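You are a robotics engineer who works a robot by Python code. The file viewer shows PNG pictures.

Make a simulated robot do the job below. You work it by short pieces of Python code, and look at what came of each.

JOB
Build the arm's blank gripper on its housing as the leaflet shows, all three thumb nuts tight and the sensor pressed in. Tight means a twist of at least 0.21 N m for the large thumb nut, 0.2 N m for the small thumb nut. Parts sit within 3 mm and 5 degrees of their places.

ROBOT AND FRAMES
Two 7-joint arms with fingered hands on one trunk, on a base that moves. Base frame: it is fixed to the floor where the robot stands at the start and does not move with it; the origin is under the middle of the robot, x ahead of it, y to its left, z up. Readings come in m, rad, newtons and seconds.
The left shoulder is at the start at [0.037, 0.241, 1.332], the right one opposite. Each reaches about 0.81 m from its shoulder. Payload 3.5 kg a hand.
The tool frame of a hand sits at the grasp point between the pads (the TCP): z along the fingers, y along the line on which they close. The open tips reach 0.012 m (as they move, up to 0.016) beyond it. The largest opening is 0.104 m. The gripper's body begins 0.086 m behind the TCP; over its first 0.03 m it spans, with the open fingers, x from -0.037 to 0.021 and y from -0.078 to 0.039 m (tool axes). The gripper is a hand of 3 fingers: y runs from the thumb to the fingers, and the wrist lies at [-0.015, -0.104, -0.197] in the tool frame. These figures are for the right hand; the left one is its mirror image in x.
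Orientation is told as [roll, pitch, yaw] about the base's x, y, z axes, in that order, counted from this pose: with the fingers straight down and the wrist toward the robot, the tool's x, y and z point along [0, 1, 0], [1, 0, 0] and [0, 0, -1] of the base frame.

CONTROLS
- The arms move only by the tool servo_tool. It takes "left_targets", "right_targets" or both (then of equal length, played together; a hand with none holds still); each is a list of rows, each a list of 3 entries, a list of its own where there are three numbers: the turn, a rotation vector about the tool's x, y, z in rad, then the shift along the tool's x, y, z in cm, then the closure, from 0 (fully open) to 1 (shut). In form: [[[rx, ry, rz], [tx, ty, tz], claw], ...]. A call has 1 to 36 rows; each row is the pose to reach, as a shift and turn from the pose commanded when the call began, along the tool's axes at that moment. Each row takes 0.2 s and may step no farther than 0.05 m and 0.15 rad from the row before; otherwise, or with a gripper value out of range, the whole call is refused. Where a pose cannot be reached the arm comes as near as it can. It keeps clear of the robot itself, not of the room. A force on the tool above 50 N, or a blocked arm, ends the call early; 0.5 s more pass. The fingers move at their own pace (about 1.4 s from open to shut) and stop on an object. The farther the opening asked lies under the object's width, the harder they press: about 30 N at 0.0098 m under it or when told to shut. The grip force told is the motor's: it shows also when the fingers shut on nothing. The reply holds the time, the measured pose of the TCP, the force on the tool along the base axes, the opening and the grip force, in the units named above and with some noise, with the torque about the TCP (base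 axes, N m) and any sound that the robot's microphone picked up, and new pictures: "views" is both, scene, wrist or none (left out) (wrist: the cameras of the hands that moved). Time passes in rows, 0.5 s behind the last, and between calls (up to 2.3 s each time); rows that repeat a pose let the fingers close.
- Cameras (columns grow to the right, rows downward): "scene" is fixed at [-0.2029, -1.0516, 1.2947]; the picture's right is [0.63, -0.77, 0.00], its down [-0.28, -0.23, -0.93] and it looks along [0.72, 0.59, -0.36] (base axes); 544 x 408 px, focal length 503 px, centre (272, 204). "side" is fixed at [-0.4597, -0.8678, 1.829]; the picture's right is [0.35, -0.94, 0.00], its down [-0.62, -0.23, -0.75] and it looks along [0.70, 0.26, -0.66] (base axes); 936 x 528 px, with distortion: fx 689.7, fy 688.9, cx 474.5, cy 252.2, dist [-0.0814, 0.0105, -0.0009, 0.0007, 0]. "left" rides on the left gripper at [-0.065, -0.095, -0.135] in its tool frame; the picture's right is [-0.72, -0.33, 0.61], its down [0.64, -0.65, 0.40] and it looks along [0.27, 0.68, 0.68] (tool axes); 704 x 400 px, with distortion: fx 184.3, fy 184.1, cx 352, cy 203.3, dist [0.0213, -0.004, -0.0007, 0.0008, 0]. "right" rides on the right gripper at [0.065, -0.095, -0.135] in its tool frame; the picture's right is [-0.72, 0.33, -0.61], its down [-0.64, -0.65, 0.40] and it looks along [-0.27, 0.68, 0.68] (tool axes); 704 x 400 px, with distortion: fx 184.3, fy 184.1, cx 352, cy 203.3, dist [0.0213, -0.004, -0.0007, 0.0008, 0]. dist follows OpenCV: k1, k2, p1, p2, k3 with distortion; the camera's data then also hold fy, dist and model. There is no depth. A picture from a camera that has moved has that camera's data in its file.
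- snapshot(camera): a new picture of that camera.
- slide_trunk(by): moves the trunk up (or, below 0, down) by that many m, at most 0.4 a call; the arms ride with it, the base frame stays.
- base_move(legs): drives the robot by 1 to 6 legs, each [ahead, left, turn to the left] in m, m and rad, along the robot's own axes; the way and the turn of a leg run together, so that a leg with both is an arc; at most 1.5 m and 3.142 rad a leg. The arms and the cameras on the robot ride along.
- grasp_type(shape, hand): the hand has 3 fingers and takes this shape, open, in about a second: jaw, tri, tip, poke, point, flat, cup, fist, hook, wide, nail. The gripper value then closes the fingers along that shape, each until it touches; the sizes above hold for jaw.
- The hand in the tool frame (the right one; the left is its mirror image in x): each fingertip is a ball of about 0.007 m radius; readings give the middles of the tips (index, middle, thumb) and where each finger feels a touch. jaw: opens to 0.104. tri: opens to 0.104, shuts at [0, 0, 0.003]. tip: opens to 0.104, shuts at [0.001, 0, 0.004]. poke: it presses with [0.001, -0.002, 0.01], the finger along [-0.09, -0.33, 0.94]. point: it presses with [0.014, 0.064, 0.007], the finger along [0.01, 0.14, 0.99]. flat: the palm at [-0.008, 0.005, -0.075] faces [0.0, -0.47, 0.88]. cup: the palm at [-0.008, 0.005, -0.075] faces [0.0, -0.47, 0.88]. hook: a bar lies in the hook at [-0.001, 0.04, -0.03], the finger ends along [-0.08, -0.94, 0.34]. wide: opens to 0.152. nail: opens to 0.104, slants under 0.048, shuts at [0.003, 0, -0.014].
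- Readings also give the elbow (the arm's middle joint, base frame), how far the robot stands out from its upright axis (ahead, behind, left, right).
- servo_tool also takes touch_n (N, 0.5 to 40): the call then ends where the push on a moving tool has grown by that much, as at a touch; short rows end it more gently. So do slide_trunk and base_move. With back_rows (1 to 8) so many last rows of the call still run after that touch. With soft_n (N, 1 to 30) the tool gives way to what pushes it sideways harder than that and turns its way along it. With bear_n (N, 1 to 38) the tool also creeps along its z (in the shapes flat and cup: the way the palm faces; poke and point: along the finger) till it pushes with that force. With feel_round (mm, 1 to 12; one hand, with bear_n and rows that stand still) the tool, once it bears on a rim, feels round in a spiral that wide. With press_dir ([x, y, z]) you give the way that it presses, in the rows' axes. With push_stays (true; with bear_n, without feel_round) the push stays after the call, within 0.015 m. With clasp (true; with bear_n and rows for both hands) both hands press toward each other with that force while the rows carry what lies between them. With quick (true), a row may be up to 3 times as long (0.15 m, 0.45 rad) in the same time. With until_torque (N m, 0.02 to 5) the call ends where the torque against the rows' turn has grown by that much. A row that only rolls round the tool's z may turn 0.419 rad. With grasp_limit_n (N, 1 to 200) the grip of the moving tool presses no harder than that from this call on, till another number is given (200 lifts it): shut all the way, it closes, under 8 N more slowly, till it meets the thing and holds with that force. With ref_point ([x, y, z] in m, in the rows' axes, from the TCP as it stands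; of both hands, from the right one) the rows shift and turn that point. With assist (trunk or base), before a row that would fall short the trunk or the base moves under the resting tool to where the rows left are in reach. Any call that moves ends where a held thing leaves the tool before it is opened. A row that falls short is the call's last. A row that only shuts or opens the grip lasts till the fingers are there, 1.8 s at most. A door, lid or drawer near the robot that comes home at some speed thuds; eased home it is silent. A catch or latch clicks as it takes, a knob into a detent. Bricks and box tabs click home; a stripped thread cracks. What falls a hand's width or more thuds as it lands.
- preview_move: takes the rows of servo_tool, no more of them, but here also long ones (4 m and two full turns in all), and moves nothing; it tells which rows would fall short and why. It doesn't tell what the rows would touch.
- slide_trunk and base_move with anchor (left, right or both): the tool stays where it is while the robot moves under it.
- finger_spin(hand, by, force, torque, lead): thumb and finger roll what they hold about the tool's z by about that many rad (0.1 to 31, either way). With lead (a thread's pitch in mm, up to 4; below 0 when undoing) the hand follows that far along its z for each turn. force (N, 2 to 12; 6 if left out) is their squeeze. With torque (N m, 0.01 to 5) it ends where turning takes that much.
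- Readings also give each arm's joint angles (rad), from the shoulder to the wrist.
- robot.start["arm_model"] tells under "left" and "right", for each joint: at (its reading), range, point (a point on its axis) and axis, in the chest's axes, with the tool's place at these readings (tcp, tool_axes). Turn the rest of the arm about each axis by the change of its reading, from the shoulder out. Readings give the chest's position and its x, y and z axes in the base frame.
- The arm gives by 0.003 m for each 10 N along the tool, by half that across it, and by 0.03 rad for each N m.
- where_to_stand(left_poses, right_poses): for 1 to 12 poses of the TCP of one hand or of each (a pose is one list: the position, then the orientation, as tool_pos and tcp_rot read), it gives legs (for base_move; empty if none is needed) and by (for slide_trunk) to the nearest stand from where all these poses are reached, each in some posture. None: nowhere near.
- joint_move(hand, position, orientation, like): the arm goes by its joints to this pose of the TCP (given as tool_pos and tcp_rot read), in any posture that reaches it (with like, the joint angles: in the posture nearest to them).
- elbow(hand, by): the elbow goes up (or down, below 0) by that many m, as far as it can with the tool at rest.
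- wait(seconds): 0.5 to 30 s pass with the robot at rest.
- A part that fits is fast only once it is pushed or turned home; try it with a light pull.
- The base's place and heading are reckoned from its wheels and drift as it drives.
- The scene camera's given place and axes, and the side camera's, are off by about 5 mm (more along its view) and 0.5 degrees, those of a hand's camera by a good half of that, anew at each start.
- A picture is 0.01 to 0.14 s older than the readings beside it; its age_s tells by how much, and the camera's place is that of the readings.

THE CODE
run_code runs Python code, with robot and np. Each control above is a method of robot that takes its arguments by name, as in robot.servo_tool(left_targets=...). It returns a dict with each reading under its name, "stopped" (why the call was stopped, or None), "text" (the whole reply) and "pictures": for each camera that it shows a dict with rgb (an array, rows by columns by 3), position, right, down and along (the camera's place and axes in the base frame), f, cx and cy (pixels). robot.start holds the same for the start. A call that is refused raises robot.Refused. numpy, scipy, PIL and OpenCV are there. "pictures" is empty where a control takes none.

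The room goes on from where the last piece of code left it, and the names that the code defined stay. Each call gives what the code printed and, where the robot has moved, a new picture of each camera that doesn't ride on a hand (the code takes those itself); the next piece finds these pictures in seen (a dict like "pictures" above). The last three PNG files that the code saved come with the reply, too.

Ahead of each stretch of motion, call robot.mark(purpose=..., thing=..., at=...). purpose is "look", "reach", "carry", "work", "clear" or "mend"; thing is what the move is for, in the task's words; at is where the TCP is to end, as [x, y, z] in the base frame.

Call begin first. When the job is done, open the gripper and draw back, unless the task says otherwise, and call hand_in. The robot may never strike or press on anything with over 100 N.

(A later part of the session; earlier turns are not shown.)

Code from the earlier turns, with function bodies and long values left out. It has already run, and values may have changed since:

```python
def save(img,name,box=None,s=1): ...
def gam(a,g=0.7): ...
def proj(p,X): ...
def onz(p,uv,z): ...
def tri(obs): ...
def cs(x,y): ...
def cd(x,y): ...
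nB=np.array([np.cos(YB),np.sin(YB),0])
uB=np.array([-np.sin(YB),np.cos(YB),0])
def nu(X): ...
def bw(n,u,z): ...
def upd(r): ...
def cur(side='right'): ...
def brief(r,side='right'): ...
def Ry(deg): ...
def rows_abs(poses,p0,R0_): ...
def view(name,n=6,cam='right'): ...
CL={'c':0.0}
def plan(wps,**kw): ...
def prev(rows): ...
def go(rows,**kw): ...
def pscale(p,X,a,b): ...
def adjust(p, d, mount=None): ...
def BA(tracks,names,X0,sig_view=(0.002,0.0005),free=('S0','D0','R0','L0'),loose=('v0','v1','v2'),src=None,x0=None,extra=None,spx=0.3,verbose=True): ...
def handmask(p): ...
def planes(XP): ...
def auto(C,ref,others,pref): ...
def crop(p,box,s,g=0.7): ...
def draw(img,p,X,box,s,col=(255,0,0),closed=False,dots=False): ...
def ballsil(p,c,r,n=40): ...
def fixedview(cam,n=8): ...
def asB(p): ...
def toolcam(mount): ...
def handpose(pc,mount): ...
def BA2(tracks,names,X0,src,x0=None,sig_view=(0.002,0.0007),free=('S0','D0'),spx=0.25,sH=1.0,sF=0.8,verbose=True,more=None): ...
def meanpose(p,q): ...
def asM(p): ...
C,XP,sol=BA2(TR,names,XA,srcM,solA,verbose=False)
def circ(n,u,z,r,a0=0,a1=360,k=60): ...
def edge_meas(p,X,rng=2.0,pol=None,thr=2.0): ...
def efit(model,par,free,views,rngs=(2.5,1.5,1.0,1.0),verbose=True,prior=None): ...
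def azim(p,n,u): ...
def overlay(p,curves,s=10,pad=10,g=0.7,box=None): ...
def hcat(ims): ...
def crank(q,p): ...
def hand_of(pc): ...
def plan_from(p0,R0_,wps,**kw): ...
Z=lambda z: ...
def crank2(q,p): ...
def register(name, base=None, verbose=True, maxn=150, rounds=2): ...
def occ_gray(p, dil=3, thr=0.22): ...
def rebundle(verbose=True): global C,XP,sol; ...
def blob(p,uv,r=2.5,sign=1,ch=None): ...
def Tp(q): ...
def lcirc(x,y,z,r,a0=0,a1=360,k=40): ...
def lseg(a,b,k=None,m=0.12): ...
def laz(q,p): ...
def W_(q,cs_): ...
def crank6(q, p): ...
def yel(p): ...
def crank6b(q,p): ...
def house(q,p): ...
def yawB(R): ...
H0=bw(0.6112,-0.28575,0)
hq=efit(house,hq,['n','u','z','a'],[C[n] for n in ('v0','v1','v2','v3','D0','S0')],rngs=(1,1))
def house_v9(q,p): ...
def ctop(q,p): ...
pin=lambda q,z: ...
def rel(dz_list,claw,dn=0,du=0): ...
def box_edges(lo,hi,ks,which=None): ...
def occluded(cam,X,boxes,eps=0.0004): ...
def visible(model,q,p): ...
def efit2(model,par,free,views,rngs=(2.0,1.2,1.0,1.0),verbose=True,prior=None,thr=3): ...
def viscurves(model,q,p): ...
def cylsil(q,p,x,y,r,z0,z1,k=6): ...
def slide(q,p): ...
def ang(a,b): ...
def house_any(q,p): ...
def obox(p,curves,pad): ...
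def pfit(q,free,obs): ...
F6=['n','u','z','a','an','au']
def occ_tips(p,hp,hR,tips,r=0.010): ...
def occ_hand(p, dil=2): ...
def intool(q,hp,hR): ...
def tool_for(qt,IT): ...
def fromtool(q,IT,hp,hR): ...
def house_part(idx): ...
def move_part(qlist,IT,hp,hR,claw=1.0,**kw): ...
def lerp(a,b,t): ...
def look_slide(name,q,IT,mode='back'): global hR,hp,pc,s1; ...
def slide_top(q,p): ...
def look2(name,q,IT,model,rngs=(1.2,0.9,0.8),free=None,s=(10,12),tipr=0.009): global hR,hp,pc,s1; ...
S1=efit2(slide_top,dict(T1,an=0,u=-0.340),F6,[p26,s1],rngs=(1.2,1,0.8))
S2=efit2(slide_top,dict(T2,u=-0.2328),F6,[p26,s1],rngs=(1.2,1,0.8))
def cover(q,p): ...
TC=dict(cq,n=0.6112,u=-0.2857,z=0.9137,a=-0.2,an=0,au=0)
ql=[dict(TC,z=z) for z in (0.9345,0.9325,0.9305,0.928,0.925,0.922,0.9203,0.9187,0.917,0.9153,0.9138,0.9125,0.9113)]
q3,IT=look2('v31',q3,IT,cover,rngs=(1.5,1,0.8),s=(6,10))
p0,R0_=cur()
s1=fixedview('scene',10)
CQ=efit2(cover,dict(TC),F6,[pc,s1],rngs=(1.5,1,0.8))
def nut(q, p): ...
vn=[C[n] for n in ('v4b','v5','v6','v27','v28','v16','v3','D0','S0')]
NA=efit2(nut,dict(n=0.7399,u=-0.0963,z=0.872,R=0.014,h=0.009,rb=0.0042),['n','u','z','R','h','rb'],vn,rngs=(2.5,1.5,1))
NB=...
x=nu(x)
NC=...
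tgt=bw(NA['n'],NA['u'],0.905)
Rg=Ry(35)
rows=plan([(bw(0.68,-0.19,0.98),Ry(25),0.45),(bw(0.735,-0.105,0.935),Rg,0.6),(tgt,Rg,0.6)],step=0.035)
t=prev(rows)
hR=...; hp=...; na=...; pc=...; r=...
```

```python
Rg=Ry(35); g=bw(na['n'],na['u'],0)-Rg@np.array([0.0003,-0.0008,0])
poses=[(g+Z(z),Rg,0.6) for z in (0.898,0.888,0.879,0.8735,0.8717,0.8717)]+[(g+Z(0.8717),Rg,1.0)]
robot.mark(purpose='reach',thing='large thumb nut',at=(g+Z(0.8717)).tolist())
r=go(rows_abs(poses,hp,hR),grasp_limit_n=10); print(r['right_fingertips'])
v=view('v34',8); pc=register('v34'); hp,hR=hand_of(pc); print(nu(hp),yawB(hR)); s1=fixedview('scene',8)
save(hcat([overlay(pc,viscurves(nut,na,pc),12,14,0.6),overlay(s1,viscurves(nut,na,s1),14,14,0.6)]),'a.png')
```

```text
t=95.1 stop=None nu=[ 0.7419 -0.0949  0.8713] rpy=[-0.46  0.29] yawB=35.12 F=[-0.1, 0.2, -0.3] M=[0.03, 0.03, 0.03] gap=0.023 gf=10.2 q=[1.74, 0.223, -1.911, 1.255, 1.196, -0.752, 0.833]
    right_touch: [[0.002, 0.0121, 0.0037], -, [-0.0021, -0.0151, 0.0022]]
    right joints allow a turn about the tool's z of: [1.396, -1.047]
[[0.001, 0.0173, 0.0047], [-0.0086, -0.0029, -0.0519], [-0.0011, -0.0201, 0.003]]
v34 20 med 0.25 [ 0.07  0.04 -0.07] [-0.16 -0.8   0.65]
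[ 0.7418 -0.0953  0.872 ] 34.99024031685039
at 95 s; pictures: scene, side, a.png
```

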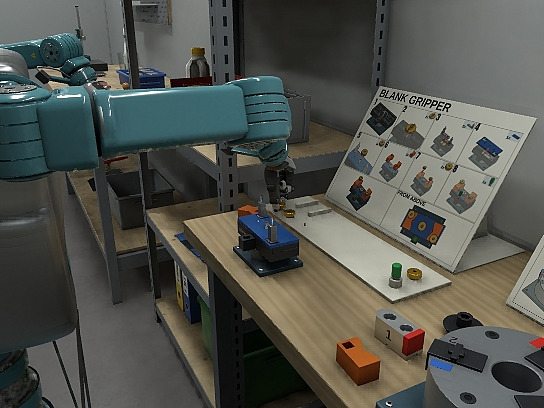

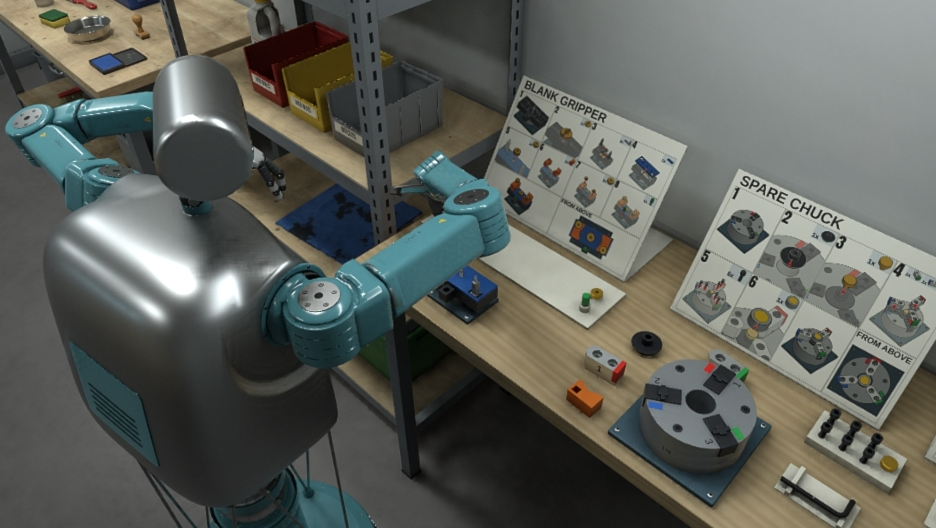

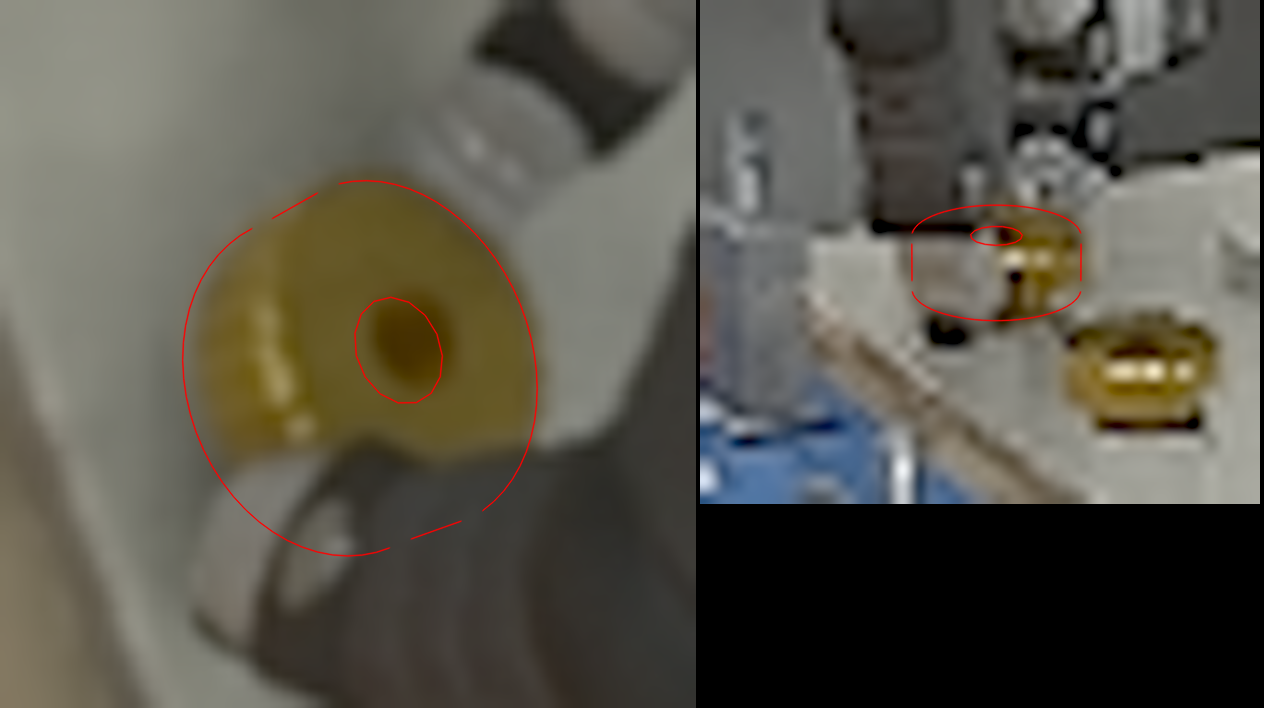

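```python
occ_hand(pc,0); nq=efit2(nut,dict(na,a=0,an=0,au=0),['n','u'],[pc],rngs=(2,1.2,1)); IT=intool(nq,hp,hR); print(IT[0])
Rt=Ry(20); pt=H0+Z(0.946)-Rt@IT[0]
rows=plan_from(hp,hR,[(hp+Z(0.035),hR,1),(bw(0.70,-0.16,0.98),Ry(30),1),(pt+Z(0.036)+0.004*nB+0.004*uB,Rt,1),(pt,Rt,1)],step=0.028,blend=0.012)
t=prev(rows)
if 'every row' in t['text']:
    robot.mark(purpose='carry',thing='large thumb nut',at=pt.tolist())
    r=go(rows); print(r['right_fingertips'],nu(np.array(r['right_elbow'])))
    q3,IT=look2('v35',nq,IT,nut,rngs=(2,1.2,0.8),free=['n','u','z','an','au'],s=(14,16),tipr=0.008); print(IT)
    save(crop(pc,(280,190,400,320),8,0.6),'b.png')
```

```text
{'n': 741.59, 'u': -95.22} n 59 med 0.219
[ 0.0002 -0.0001  0.0001]
13 ['every row is in reach']
t=98.1 stop=None nu=[ 0.6123 -0.2849  0.9444] rpy=[ 0.52 -0.06] yawB=20.05 F=[0.3, 0.7, 0.0] M=[0.01, 0.02, 0.01] gap=0.0215 gf=10.0 q=[2.002, 0.948, -1.967, 2.276, 0.932, -1.1, 1.342]
    right_touch: [[0.0016, 0.0117, 0.0045], -, [-0.0012, -0.0149, 0.0032]]
    right joints allow a turn about the tool's z of: [1.92, -3.84]
[[-0.0004, 0.0164, 0.0034], [-0.0082, -0.0019, -0.0591], [0.0, -0.02, 0.0037]] [ 0.4589 -0.6017  1.2021]
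v35 277 med 0.06 [-0.07  0.02 -0.08] [-0.27  0.12 -0.06]
pred {'n': 611.5, 'u': -285.55, 'z': 944.36, 'a': -15.01, 'an': 0.89, 'au': -0.14}
{'n': 612.26, 'u': -286.08, 'z': 943.6, 'an': 0.19, 'au': 3.42} n 83 med 0.191
(array([-0.0006,  0.0004,  0.0009]), array([[-0.5732,  0.8192, -0.0152],
       [ 0.8175,  0.5731,  0.0572],
       [ 0.0556,  0.0204, -0.9982]]))
at 98 s; pictures: scene, side, a.png, b.png
```

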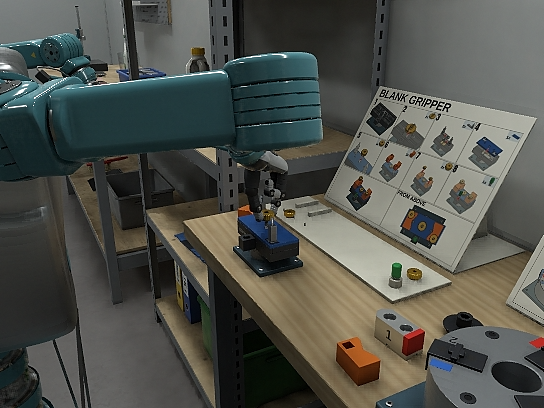

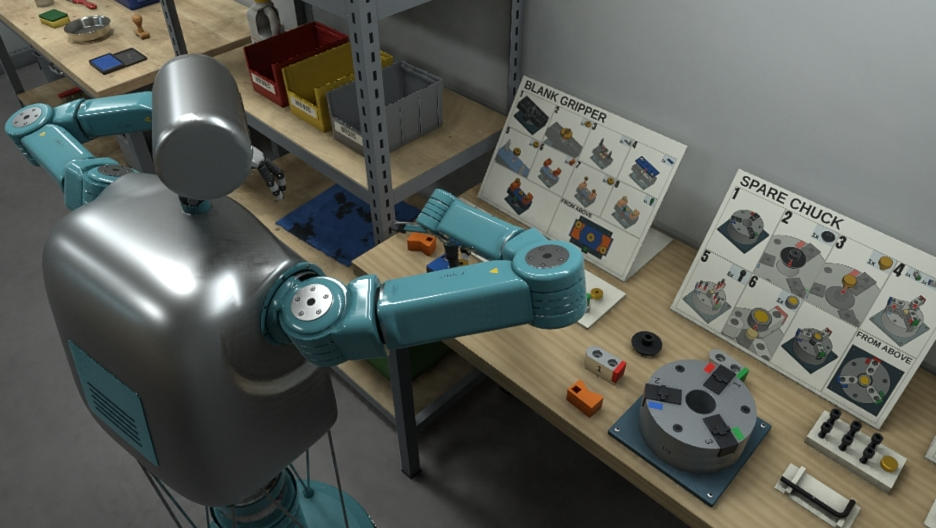

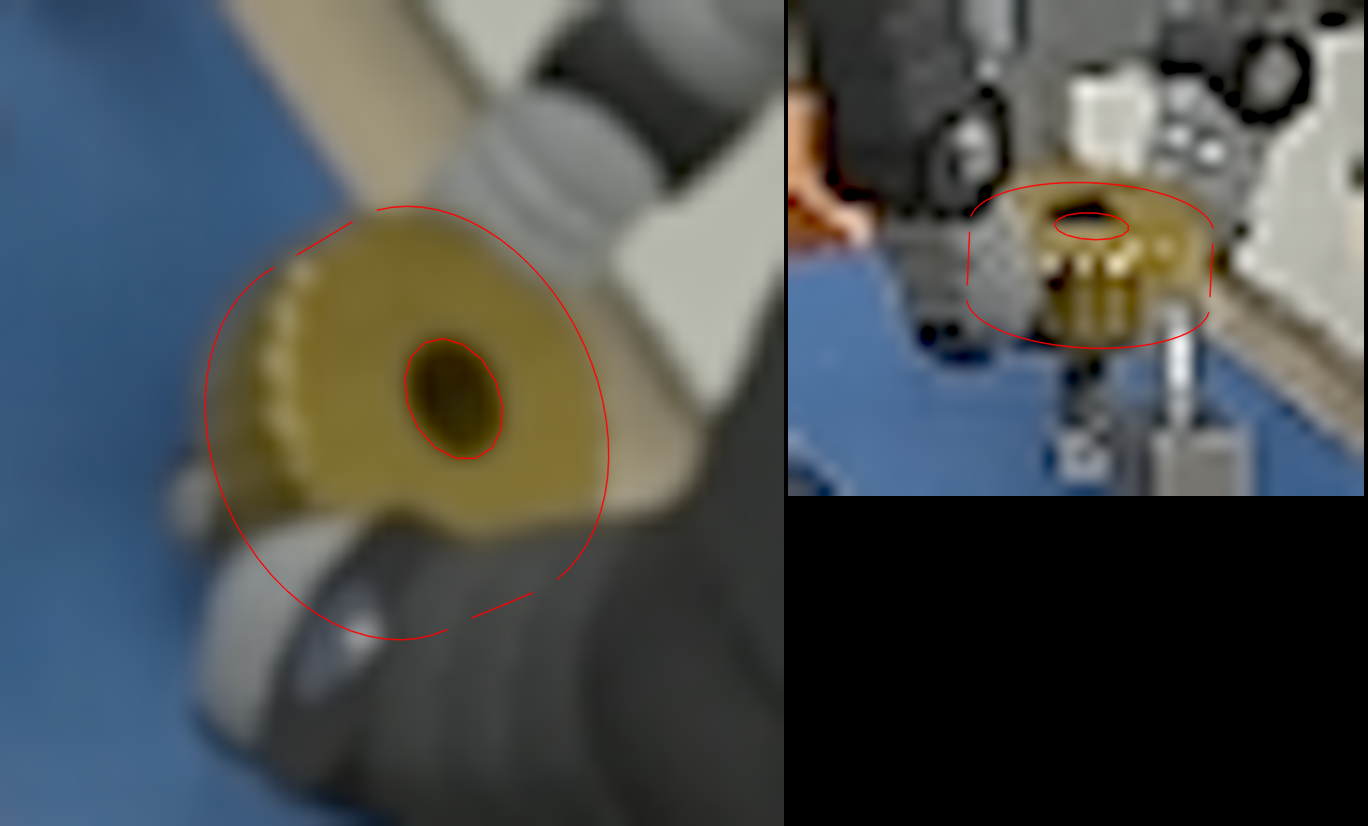

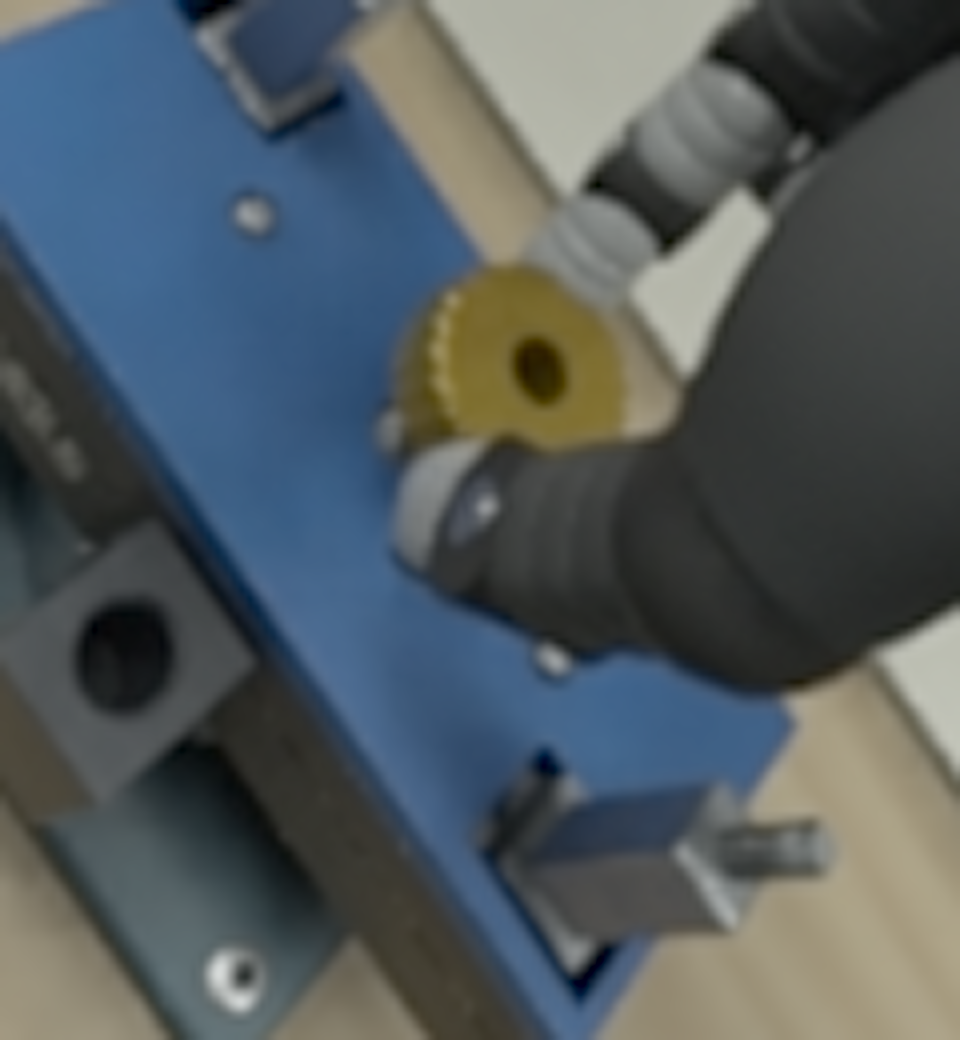

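```python
def bore(q):
    o,R=Tp(q); a=blob(pc,proj(pc,o)[0],4.5 if q['rb']>0.004 else 3.5,-1,(1,1,0)); b=blob(s1,proj(s1,o)[0]+[0,-0.3],2.0,-1,(1,1,0)); X,e=tri([(pc,a),(s1,b)]); print('bore',nu(X),e,'in tool',hR.T@(X-hp)); return X,a
X,a=bore(q3)
def nut2(q,p):
    a=laz(q,p); c=[lcirc(0,0,0,q['R']-0.0005,a+95,a+265,30),lcirc(0,0,-q['h'],q['R'],a-85,a+85,30),lcirc(0,0,0,q['rb'],k=16)]; return c,[]
ref=efit2(nut2,dict(na,a=0,an=0,au=0),['n','u','R','h','rb'],[occ_hand(C['v34'],0)],rngs=(2,1.2,1))
x=nu(X); q4=efit2(nut2,dict(ref,n=x[0],u=x[1],z=x[2]),['n','u','an','au'],[pc],rngs=(1.2,1,1))
save(hcat([overlay(pc,viscurves(nut2,q4,pc),14,6,0.6),overlay(s1,viscurves(nut2,q4,s1),18,6,0.6),overlay(C['v34'],viscurves(nut2,ref,C['v34']),14,6,0.6)]),'a.png')
for k in ('dowL','dowR'): print(nu(onz(pc,blob(pc,proj(pc,XP[k])[0],2.2,1,(1,1,1)),0.9143)))
h35=efit(house_part([15]),hq,['n','u'],[pc],rngs=(1.2,1,1))
```

```text
bore [ 0.6115 -0.2851  0.9449] [array([ 0.3, -0.2]), array([-0.1,  0.1])] in tool [ 0.0007  0.0001 -0.0004]
{'n': 742.0, 'u': -95.25, 'R': 13.94, 'h': 10.01, 'rb': 4.19} n 55 med 0.136
{'n': 611.36, 'u': -285.83, 'an': -0.76, 'au': 2.84} n 51 med 0.15
[ 0.6112 -0.2501  0.9143]
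[ 0.6108 -0.3213  0.9143]
{'n': 611.27, 'u': -285.59} n 16 med 0.296
at 98 s; pictures: a.png
```

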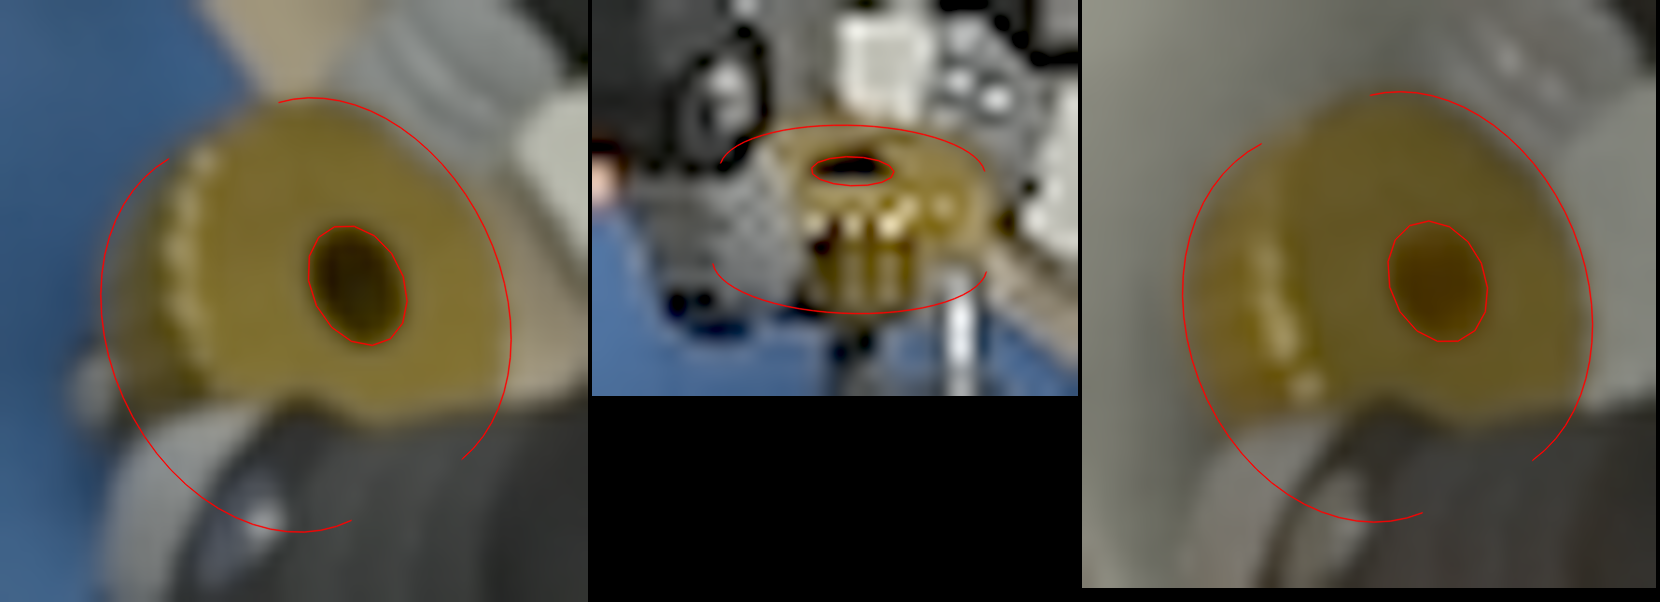

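```python
robot.mark(purpose='carry',thing='large thumb nut',at=(hp+Z(-0.008)).tolist())
r=go(rel([-0.0015,-0.003,-0.004,-0.005,-0.006,-0.007,-0.008,-0.009,-0.010,-0.011,-0.012,-0.013,-0.014],1,dn=-0.0003,du=-0.0001),touch_n=2.5); print(r['right_fingertips'])
v=view('v36',10); pc=register('v36'); hp,hR=hand_of(pc); print(nu(hp)); s1=fixedview('scene',10); occ_hand(pc,0)
q3=fromtool(q4,intool(q4,*hand_of(C['v35'])),hp,hR); X,a=bore(q3)
save(hcat([crop(pc,(315,205,385,275),11,0.6),crop(s1,(245,195,290,240),17,0.6)]),'a.png')
```

```text
t=101.1 stop=stopped in row 12 (right hand): the force on the tool changed by as much as was asked; the commanded pose now lies on the row's line, as far along as the tool got nu=[ 0.6114 -0.2862  0.9326] rpy=[ 0.52 -0.06] yawB=20.05 F=[-0.5, -0.1, -2.1] M=[0.01, 0.0, -0.05] gap=0.0212 gf=10.4 q=[1.969, 0.946, -1.976, 2.271, 0.89, -1.091, 1.356]
    right_touch: [[0.0017, 0.0123, 0.0043], -, [-0.0013, -0.0157, 0.0027]]
    right joints allow a turn about the tool's z of: [1.92, -3.84]
    stopped in row 12 (right hand): the force on the tool changed by as much as was asked; the commanded pose now lies on the row's line, as far along as the tool got
[[0.0, 0.0166, 0.0044], [-0.0082, -0.0019, -0.0591], [0.0, -0.02, 0.0037]]
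v36 283 med 0.07 [-0.05 -0.06 -0.  ] [0.22 0.18 0.05]
[ 0.6122 -0.2859  0.933 ]
bore [ 0.6122 -0.2851  0.933 ] [array([ 0.1, -0.1]), array([-0.1,  0.1])] in tool [ 0.0008  0.0003 -0.0001]
at 101 s; pictures: scene, side, a.png
```

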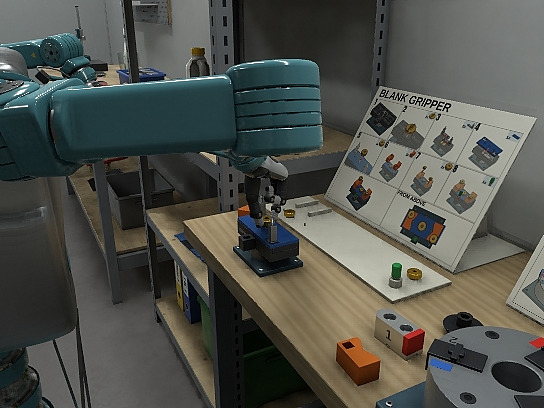

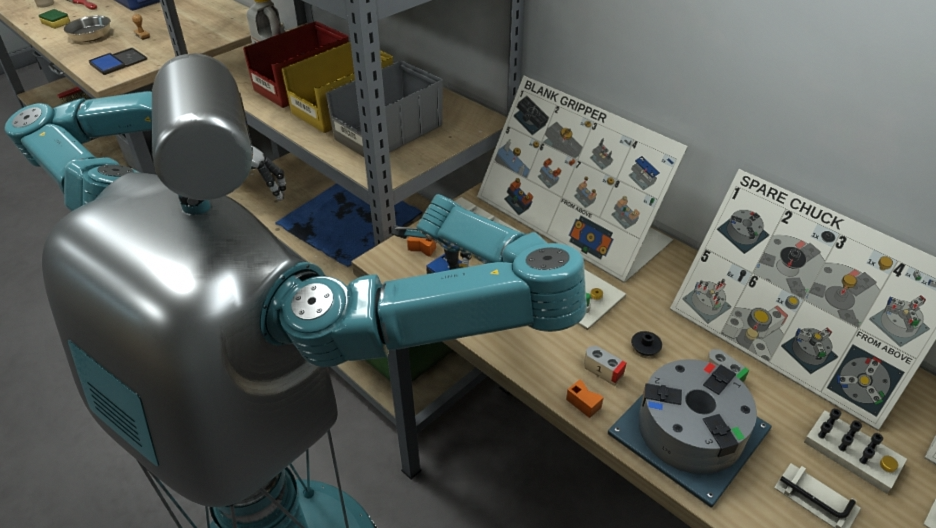

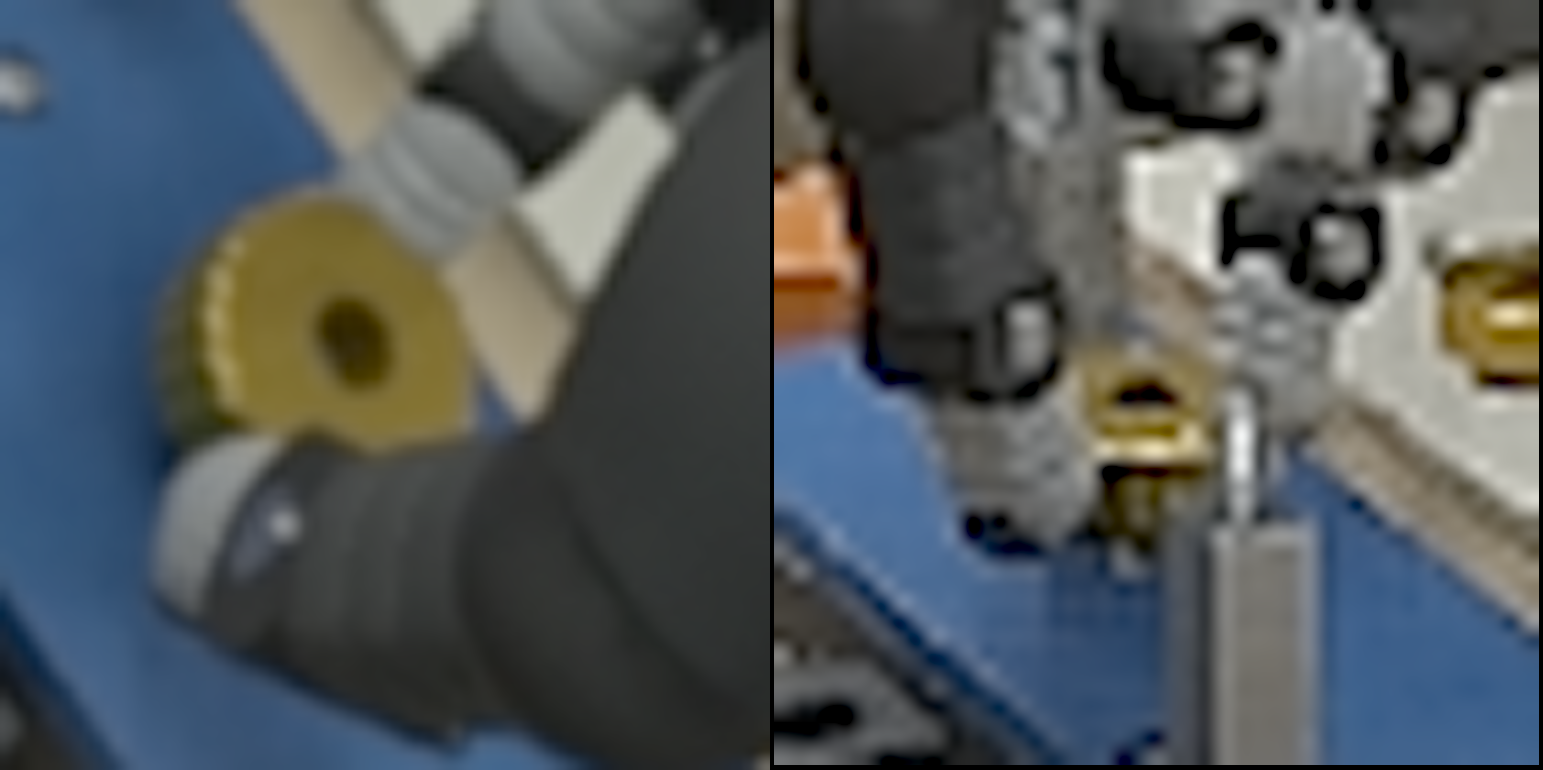

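```python
robot.mark(purpose='work',thing='large thumb nut',at=(hp+Z(-0.006)).tolist())
r=upd(robot.finger_spin(hand='right',by=12.5,lead=1.25,torque=0.27)); brief(r); print(r['right_fingertips'])
v=view('v37',10); pc=register('v37'); hp,hR=hand_of(pc); print(nu(hp),yawB(hR)); s1=fixedview('scene',10); occ_hand(pc,0)
X,a=bore(dict(q3,n=0.6115,u=-0.2855,z=hp[2]))
save(hcat([crop(pc,(315,205,385,275),11,0.6),crop(s1,(245,195,290,240),17,0.6)]),'a.png')
```

```text
t=137.2 stop=None nu=[ 0.6124 -0.2848  0.9314] rpy=[ 0.46 -0.11] yawB=20.05 F=[-1.6, -0.9, -0.5] M=[0.04, 0.0, -0.01] gap=0.0298 gf=0.1 q=[1.963, 0.946, -1.977, 2.269, 0.883, -1.089, 1.358]
    fingers rolled: 12.497
    strokes: 18
[[0.0063, 0.0192, 0.0042], [-0.0083, -0.0033, -0.0516], [-0.0071, -0.0221, 0.0027]]
v37 281 med 0.07 [-0.04 -0.03 -0.03] [ 0.1  -0.16 -0.48]
[ 0.6121 -0.2861  0.9311] 19.970415024634637
bore [ 0.612  -0.2852  0.9303] [array([-0.5,  0.3]), array([ 0.2, -0.2])] in tool [0.0008 0.0003 0.0008]
at 137 s; pictures: scene, side, a.png
```

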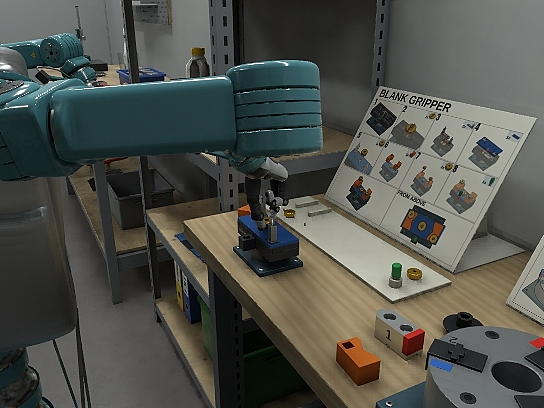

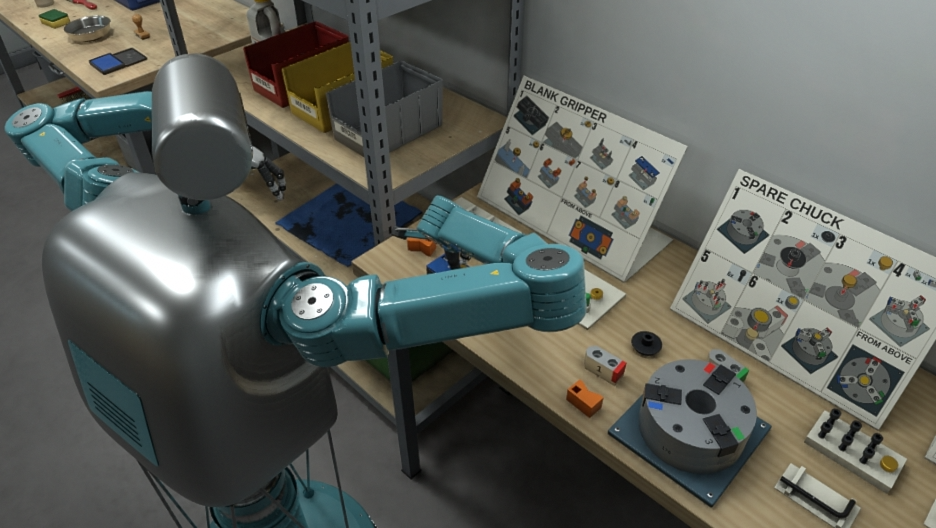

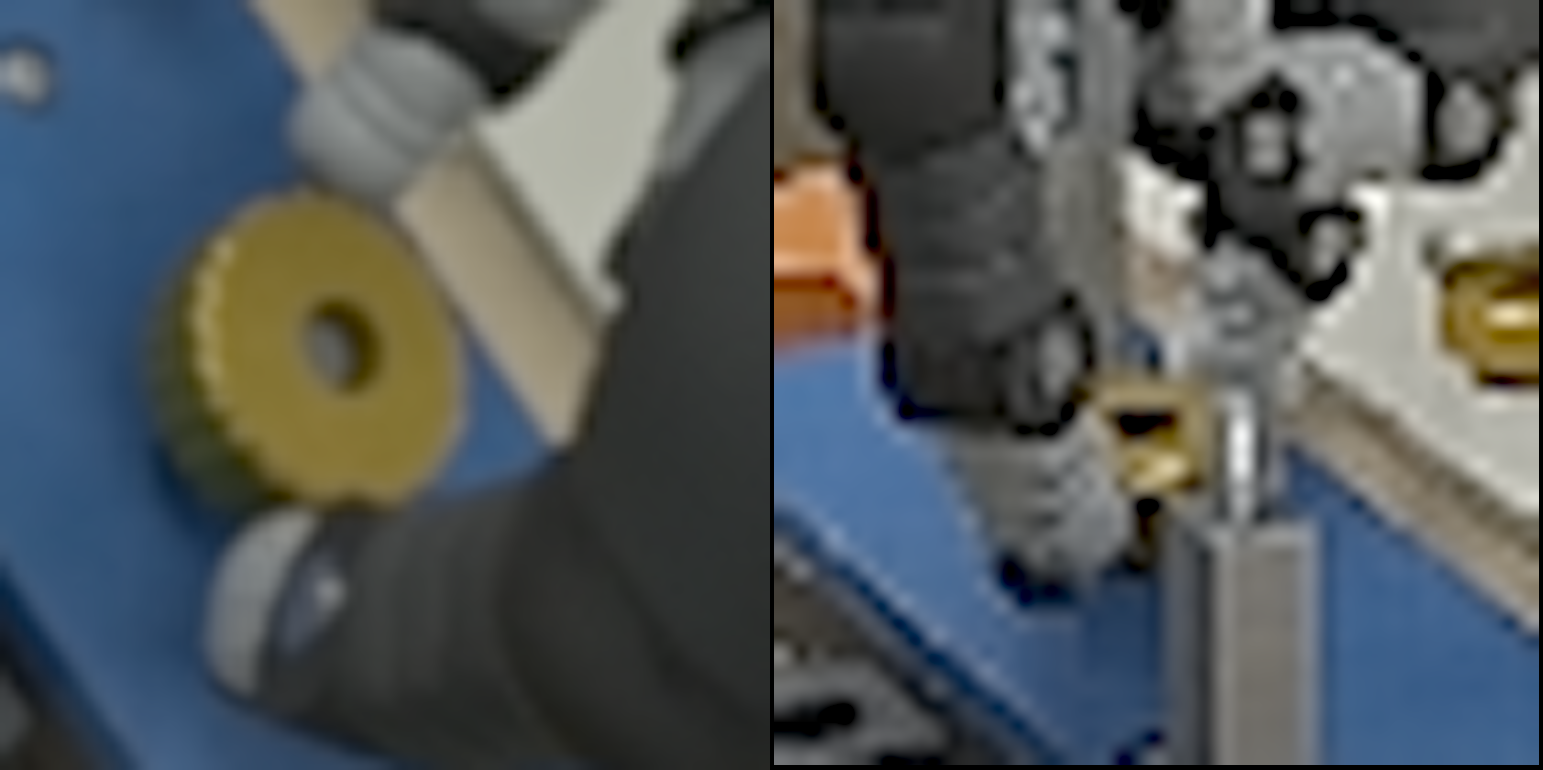

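```python
def spin(name,q,by,lead,torque,box2):
    global r,pc,hp,hR,s1,X
    r=upd(robot.finger_spin(hand='right',by=by,lead=lead,torque=torque)); brief(r); print(r['right_fingertips'])
    v=view(name,10); pc=register(name); hp,hR=hand_of(pc); print(nu(hp),yawB(hR)); s1=fixedview('scene',10); occ_hand(pc,0)
    X,a=bore(dict(q,z=hp[2]))
    save(hcat([crop(pc,(315,205,385,275),11,0.6),crop(s1,box2,17,0.6)]),'a.png')
spin('v38',dict(q3,n=0.6115,u=-0.2855),22,1.25,0.27,(245,195,290,240))
```

```text
t=276.8 stop=the twist at the wrist rose to the torque asked for nu=[ 0.6348 -0.288   0.9268] rpy=[ 0.46 -1.89] yawB=42.97 F=[-0.3, 0.0, 2.5] M=[-0.04, 0.14, 0.01] gap=0.0368 gf=0.2 q=[1.321, 1.033, -1.253, 2.094, 1.073, -1.031, 0.51]
    right_touch: [-, -, [0.0039, -0.0288, 0.0121]]
    fingers rolled: 11.397
    strokes: 16
    stopped: the twist at the wrist rose to the torque asked for
[[0.0008, 0.0249, 0.0045], [-0.0094, -0.0042, -0.0476], [-0.0002, -0.028, 0.0027]]
v38 133 med 0.1 [-0.05 -0.04 -0.04] [ 0.01  0.19 -0.52]
[ 0.6357 -0.2891  0.9268] 42.94062497389809
bore [ 0.6161 -0.2827  0.9198] [array([-3.3,  0.6]), array([ 1.3, -1. ])] in tool [ 0.018  -0.0102  0.0068]
at 277 s; pictures: scene, side, a.png
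```

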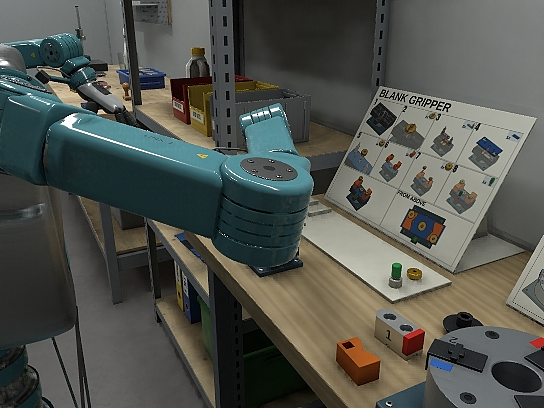

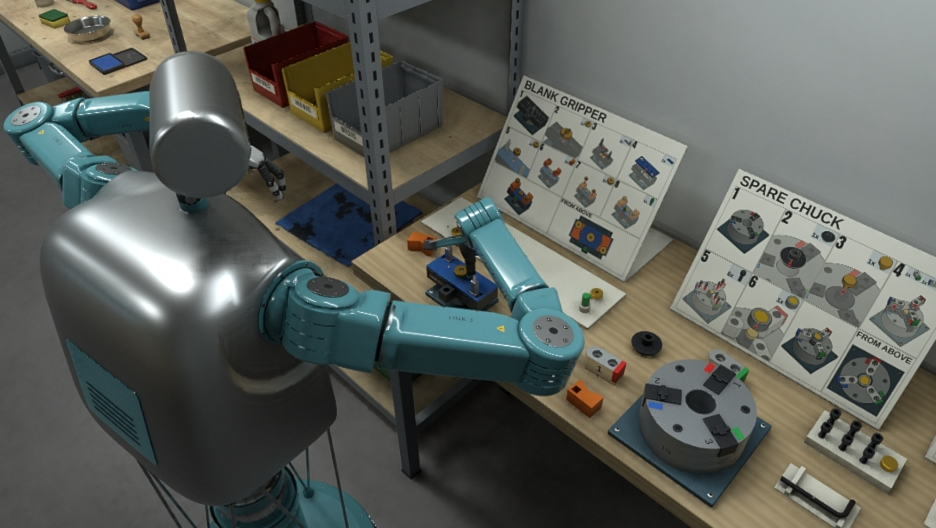

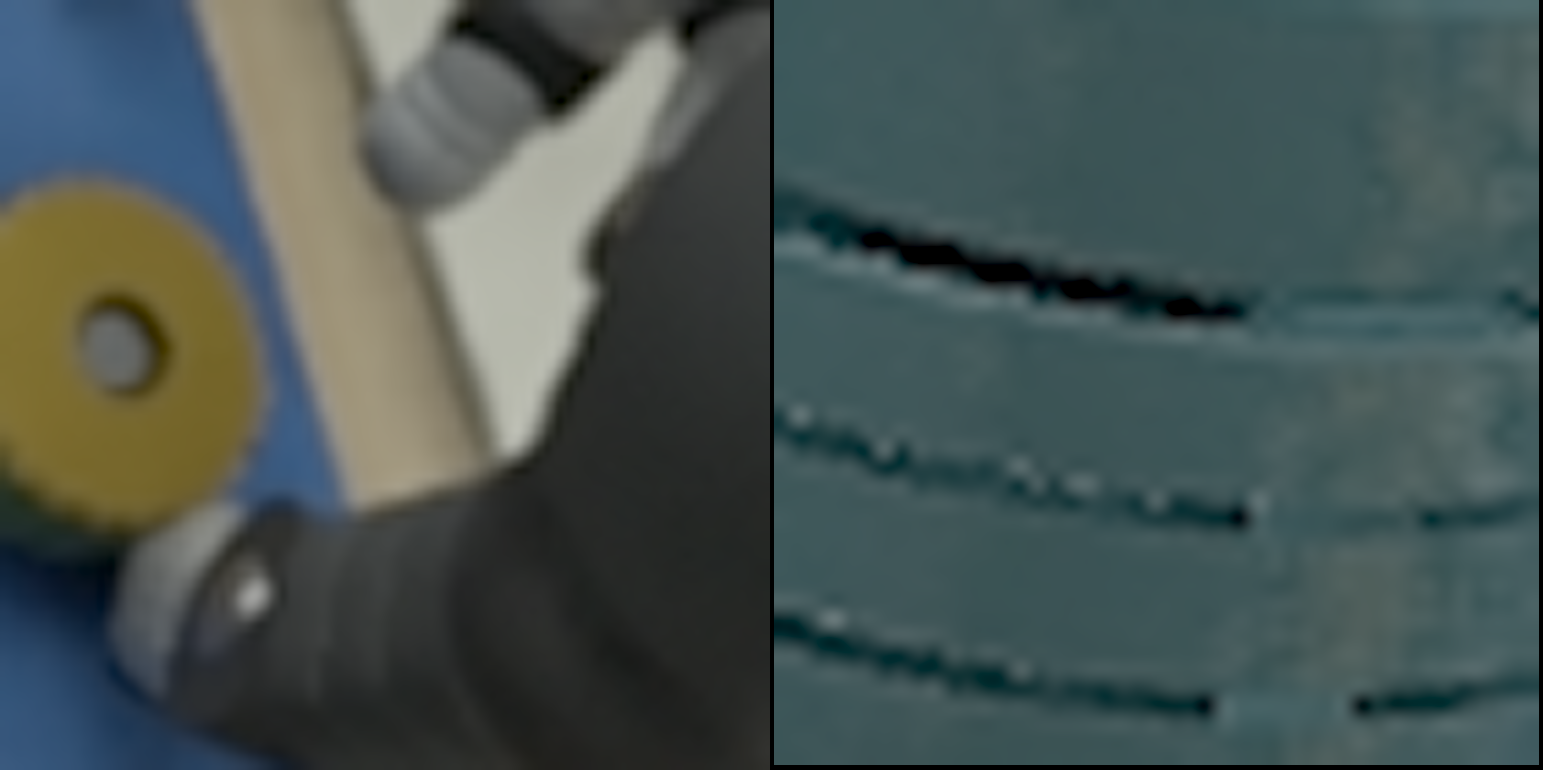

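```python
print(r['text'])
d1=fixedview('side',10)
q5=efit2(nut2,dict(ref,n=0.6115,u=-0.2855,z=0.928,an=0,au=0),['n','u','z'],[pc,d1],rngs=(2.5,1.5,1))
cq=efit2(cover,dict(CQ),F6,[pc,d1],rngs=(1.5,1,0.8))
save(hcat([overlay(pc,viscurves(nut2,q5,pc)+viscurves(cover,cq,pc),6,14,0.6),overlay(d1,viscurves(nut2,q5,d1)+viscurves(cover,cq,d1),10,14,0.6)]),'a.png')
```

```text
t: 276.8
left_tool_pos: [0.4263, -0.0538, 1.0043]
left_tcp_rot: [-0.062, 0.069, -0.997]
left_force: [-0.4, 0.4, -0.6]
left_mean force: [0.17, 0.07, -0.09]
left_moment: [0.0, 0.0, 0.01]
left_finger_gap: 0.1037
left_gripper_force: 0.2
left_shape: jaw
left_fingertips: [[-0.0054, 0.0583, 0.003], [0.0108, 0.0597, 0.0037], [-0.0001, -0.0589, 0.0018]]
left_joint angles: [1.328, 1.548, -0.991, 2.506, -1.504, 1.11, -2.896]
left_elbow: [0.277, 0.2868, 1.1719]
right_tool_pos: [0.47, -0.5148, 0.9268]
right_tcp_rot: [0.008, -0.033, 0.345]
right_force: [-0.3, 0.0, 2.5]
right_mean force: [1.25, -0.29, 2.0]
right_moment: [-0.04, 0.14, 0.01]
right_finger_gap: 0.0368
right_gripper_force: 0.2
right_shape: tip
right_fingertips: [[0.0008, 0.0249, 0.0045], [-0.0094, -0.0042, -0.0476], [-0.0002, -0.028, 0.0027]]
right_touch: [-, -, [0.0039, -0.0288, 0.0121]]
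right_joint angles: [1.321, 1.033, -1.253, 2.094, 1.073, -1.031, 0.51]
right_elbow: [0.1587, -0.7423, 1.1065]
trunk travel left (down, up): [-0.266, 0.488]
robot x, y, heading: [0.0395, -0.2141, -0.242]
stands out: [0.54, 0.24, 0.606, 0.555]
chest position: [0.0899, -0.2263, 1.1706]
chest axes: [[0.9585, -0.2383, -0.1563], [0.2413, 0.9705, 0.0], [0.1517, -0.0377, 0.9877]]
fingers rolled: 11.397
strokes: 16
stopped: the twist at the wrist rose to the torque asked for
{'n': 611.87, 'u': -285.61, 'z': 927.82} n 110 med 0.148
{'n': 612.02, 'u': -285.72, 'z': 913.85, 'a': -1.18, 'an': 0.15, 'au': 0.5} n 194 med 0.169
at 277 s; pictures: a.png
```

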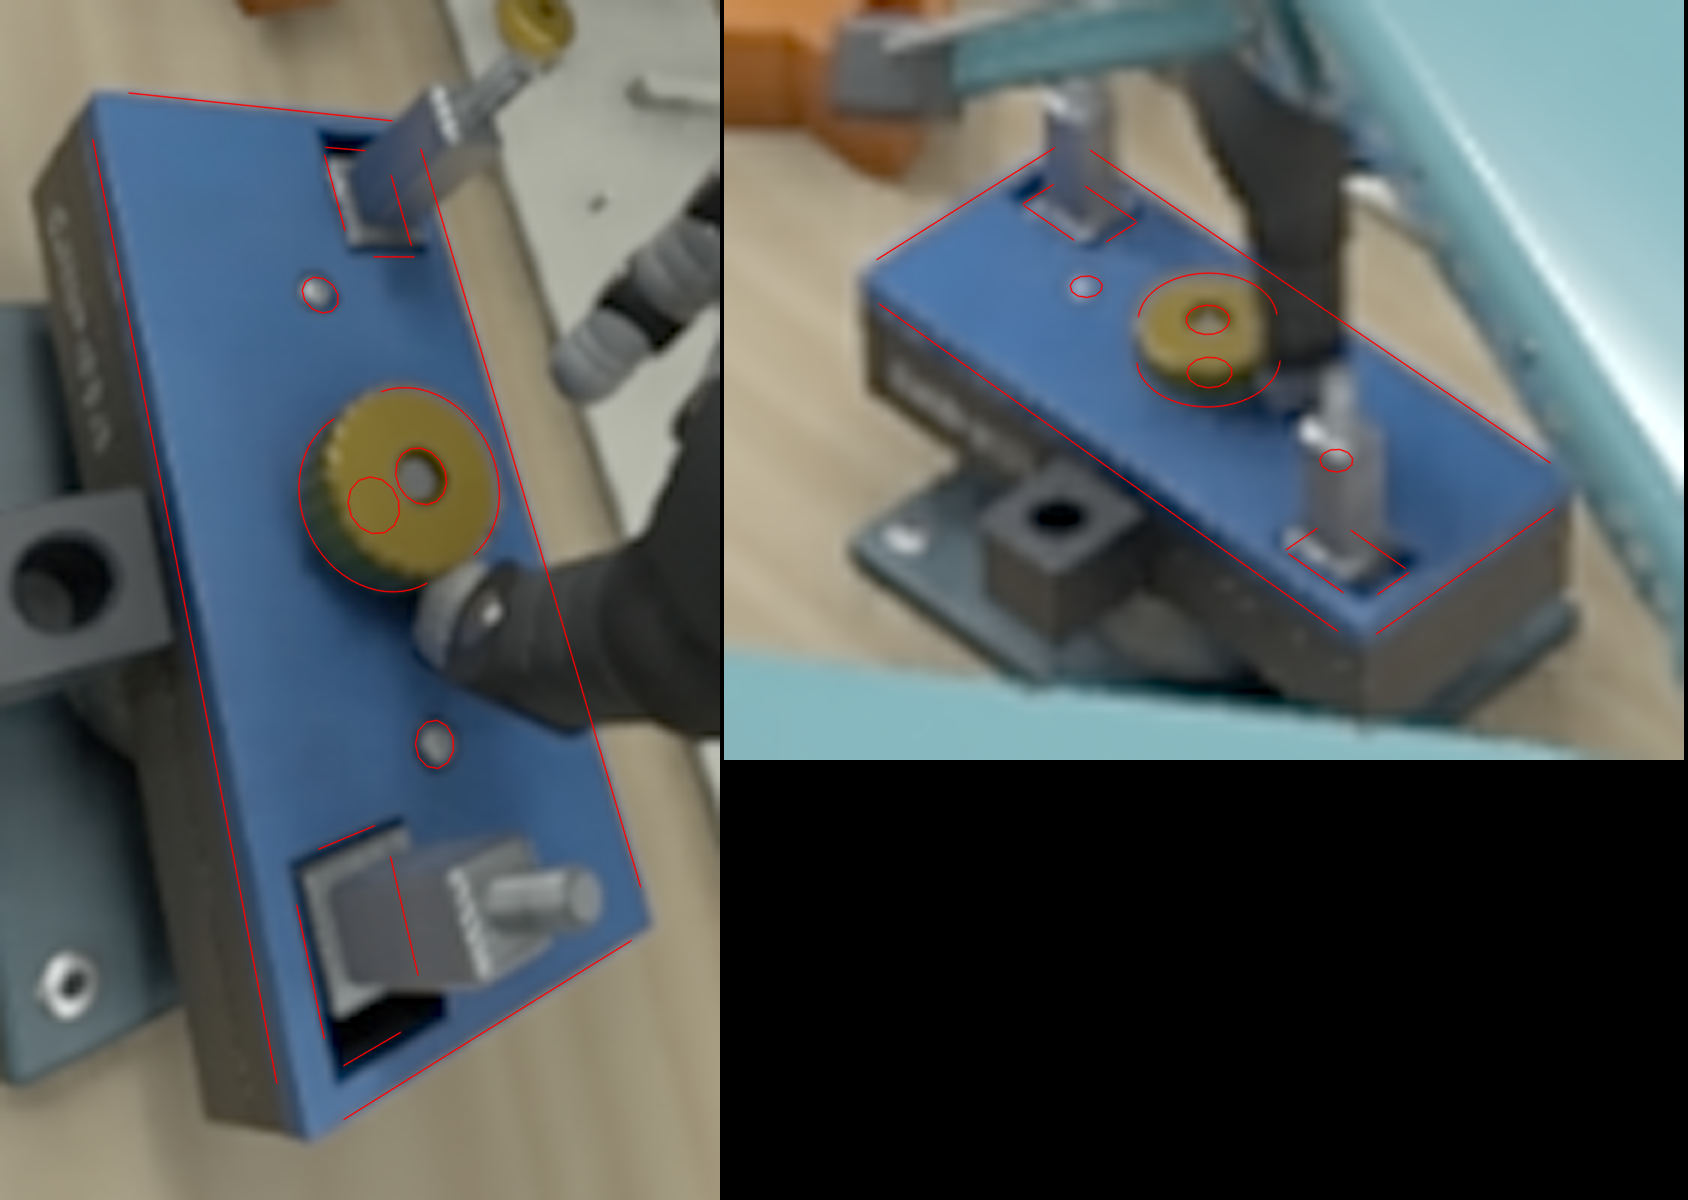

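```python
def post(q,p):
    w,e0,hs,ph,zt,zs,rs=[q[k] for k in 'w e0 hs ph zt zs rs'.split()]
    B2=((-w,-e0,0.01),(w,e0,hs)); B3=((-ph,-ph,hs-0.001),(ph,ph,zt))
    cs_=[lseg((a*ph,b*ph,hs),(a*ph,b*ph,zt),10,.1) for a in (1,-1) for b in (1,-1)]
    cs_+=[lseg((-w,y,hs),(w,y,hs),6,.2) for y in (-e0,e0)]+[lseg((s*w,-e0,hs),(s*w,e0,hs),5,.2) for s in (1,-1)]
    cs_+=cylsil(q,p,0,0,rs,zt+0.004,zs-0.002)
    return cs_,[B2,B3]
occ_hand(pc,2)
for nm,S_,du in (('front',S1,0.003),('back',S2,-0.002)):
    for P_ in ([pc,d1],):
        w=efit2(post,dict(S_,u=S_['u']+du,an=0,au=0,z=0.8987),['n','u'],P_,rngs=(2.5,1.5,1)); 
    if nm=='front': S1n=w
    else: S2n=w
for n in ('v32','v37'):
    efit2(post,dict(S2,an=0,au=0,z=0.8987),['n','u'],[C[n]],rngs=(2,1.5,1))
save(hcat([overlay(p,viscurves(post,S1n,p)+viscurves(post,S2n,p),s,10,0.6) for p,s in ((pc,6),(d1,12))]),'a.png')
p0,R0_=cur(); g=bw(0.6117,-0.2856,0)
t=prev(plan([(p0+Z(0.018),Ry(43),0.6),(g+Z(0.945),Ry(25),0.6),(g+Z(0.9285),Ry(25),0.6),(g+Z(0.9285),Ry(-40),1)],step=0.02))
```

```text
{'n': 595.4, 'u': -337.22} n 93 med 0.261
{'n': 627.96, 'u': -234.56} n 88 med 0.203
{'n': 628.25, 'u': -233.52} n 44 med 0.182
{'n': 627.98, 'u': -233.23} n 45 med 0.296
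16 ['every row is in reach']
at 277 s; pictures: scene, side, a.png
```

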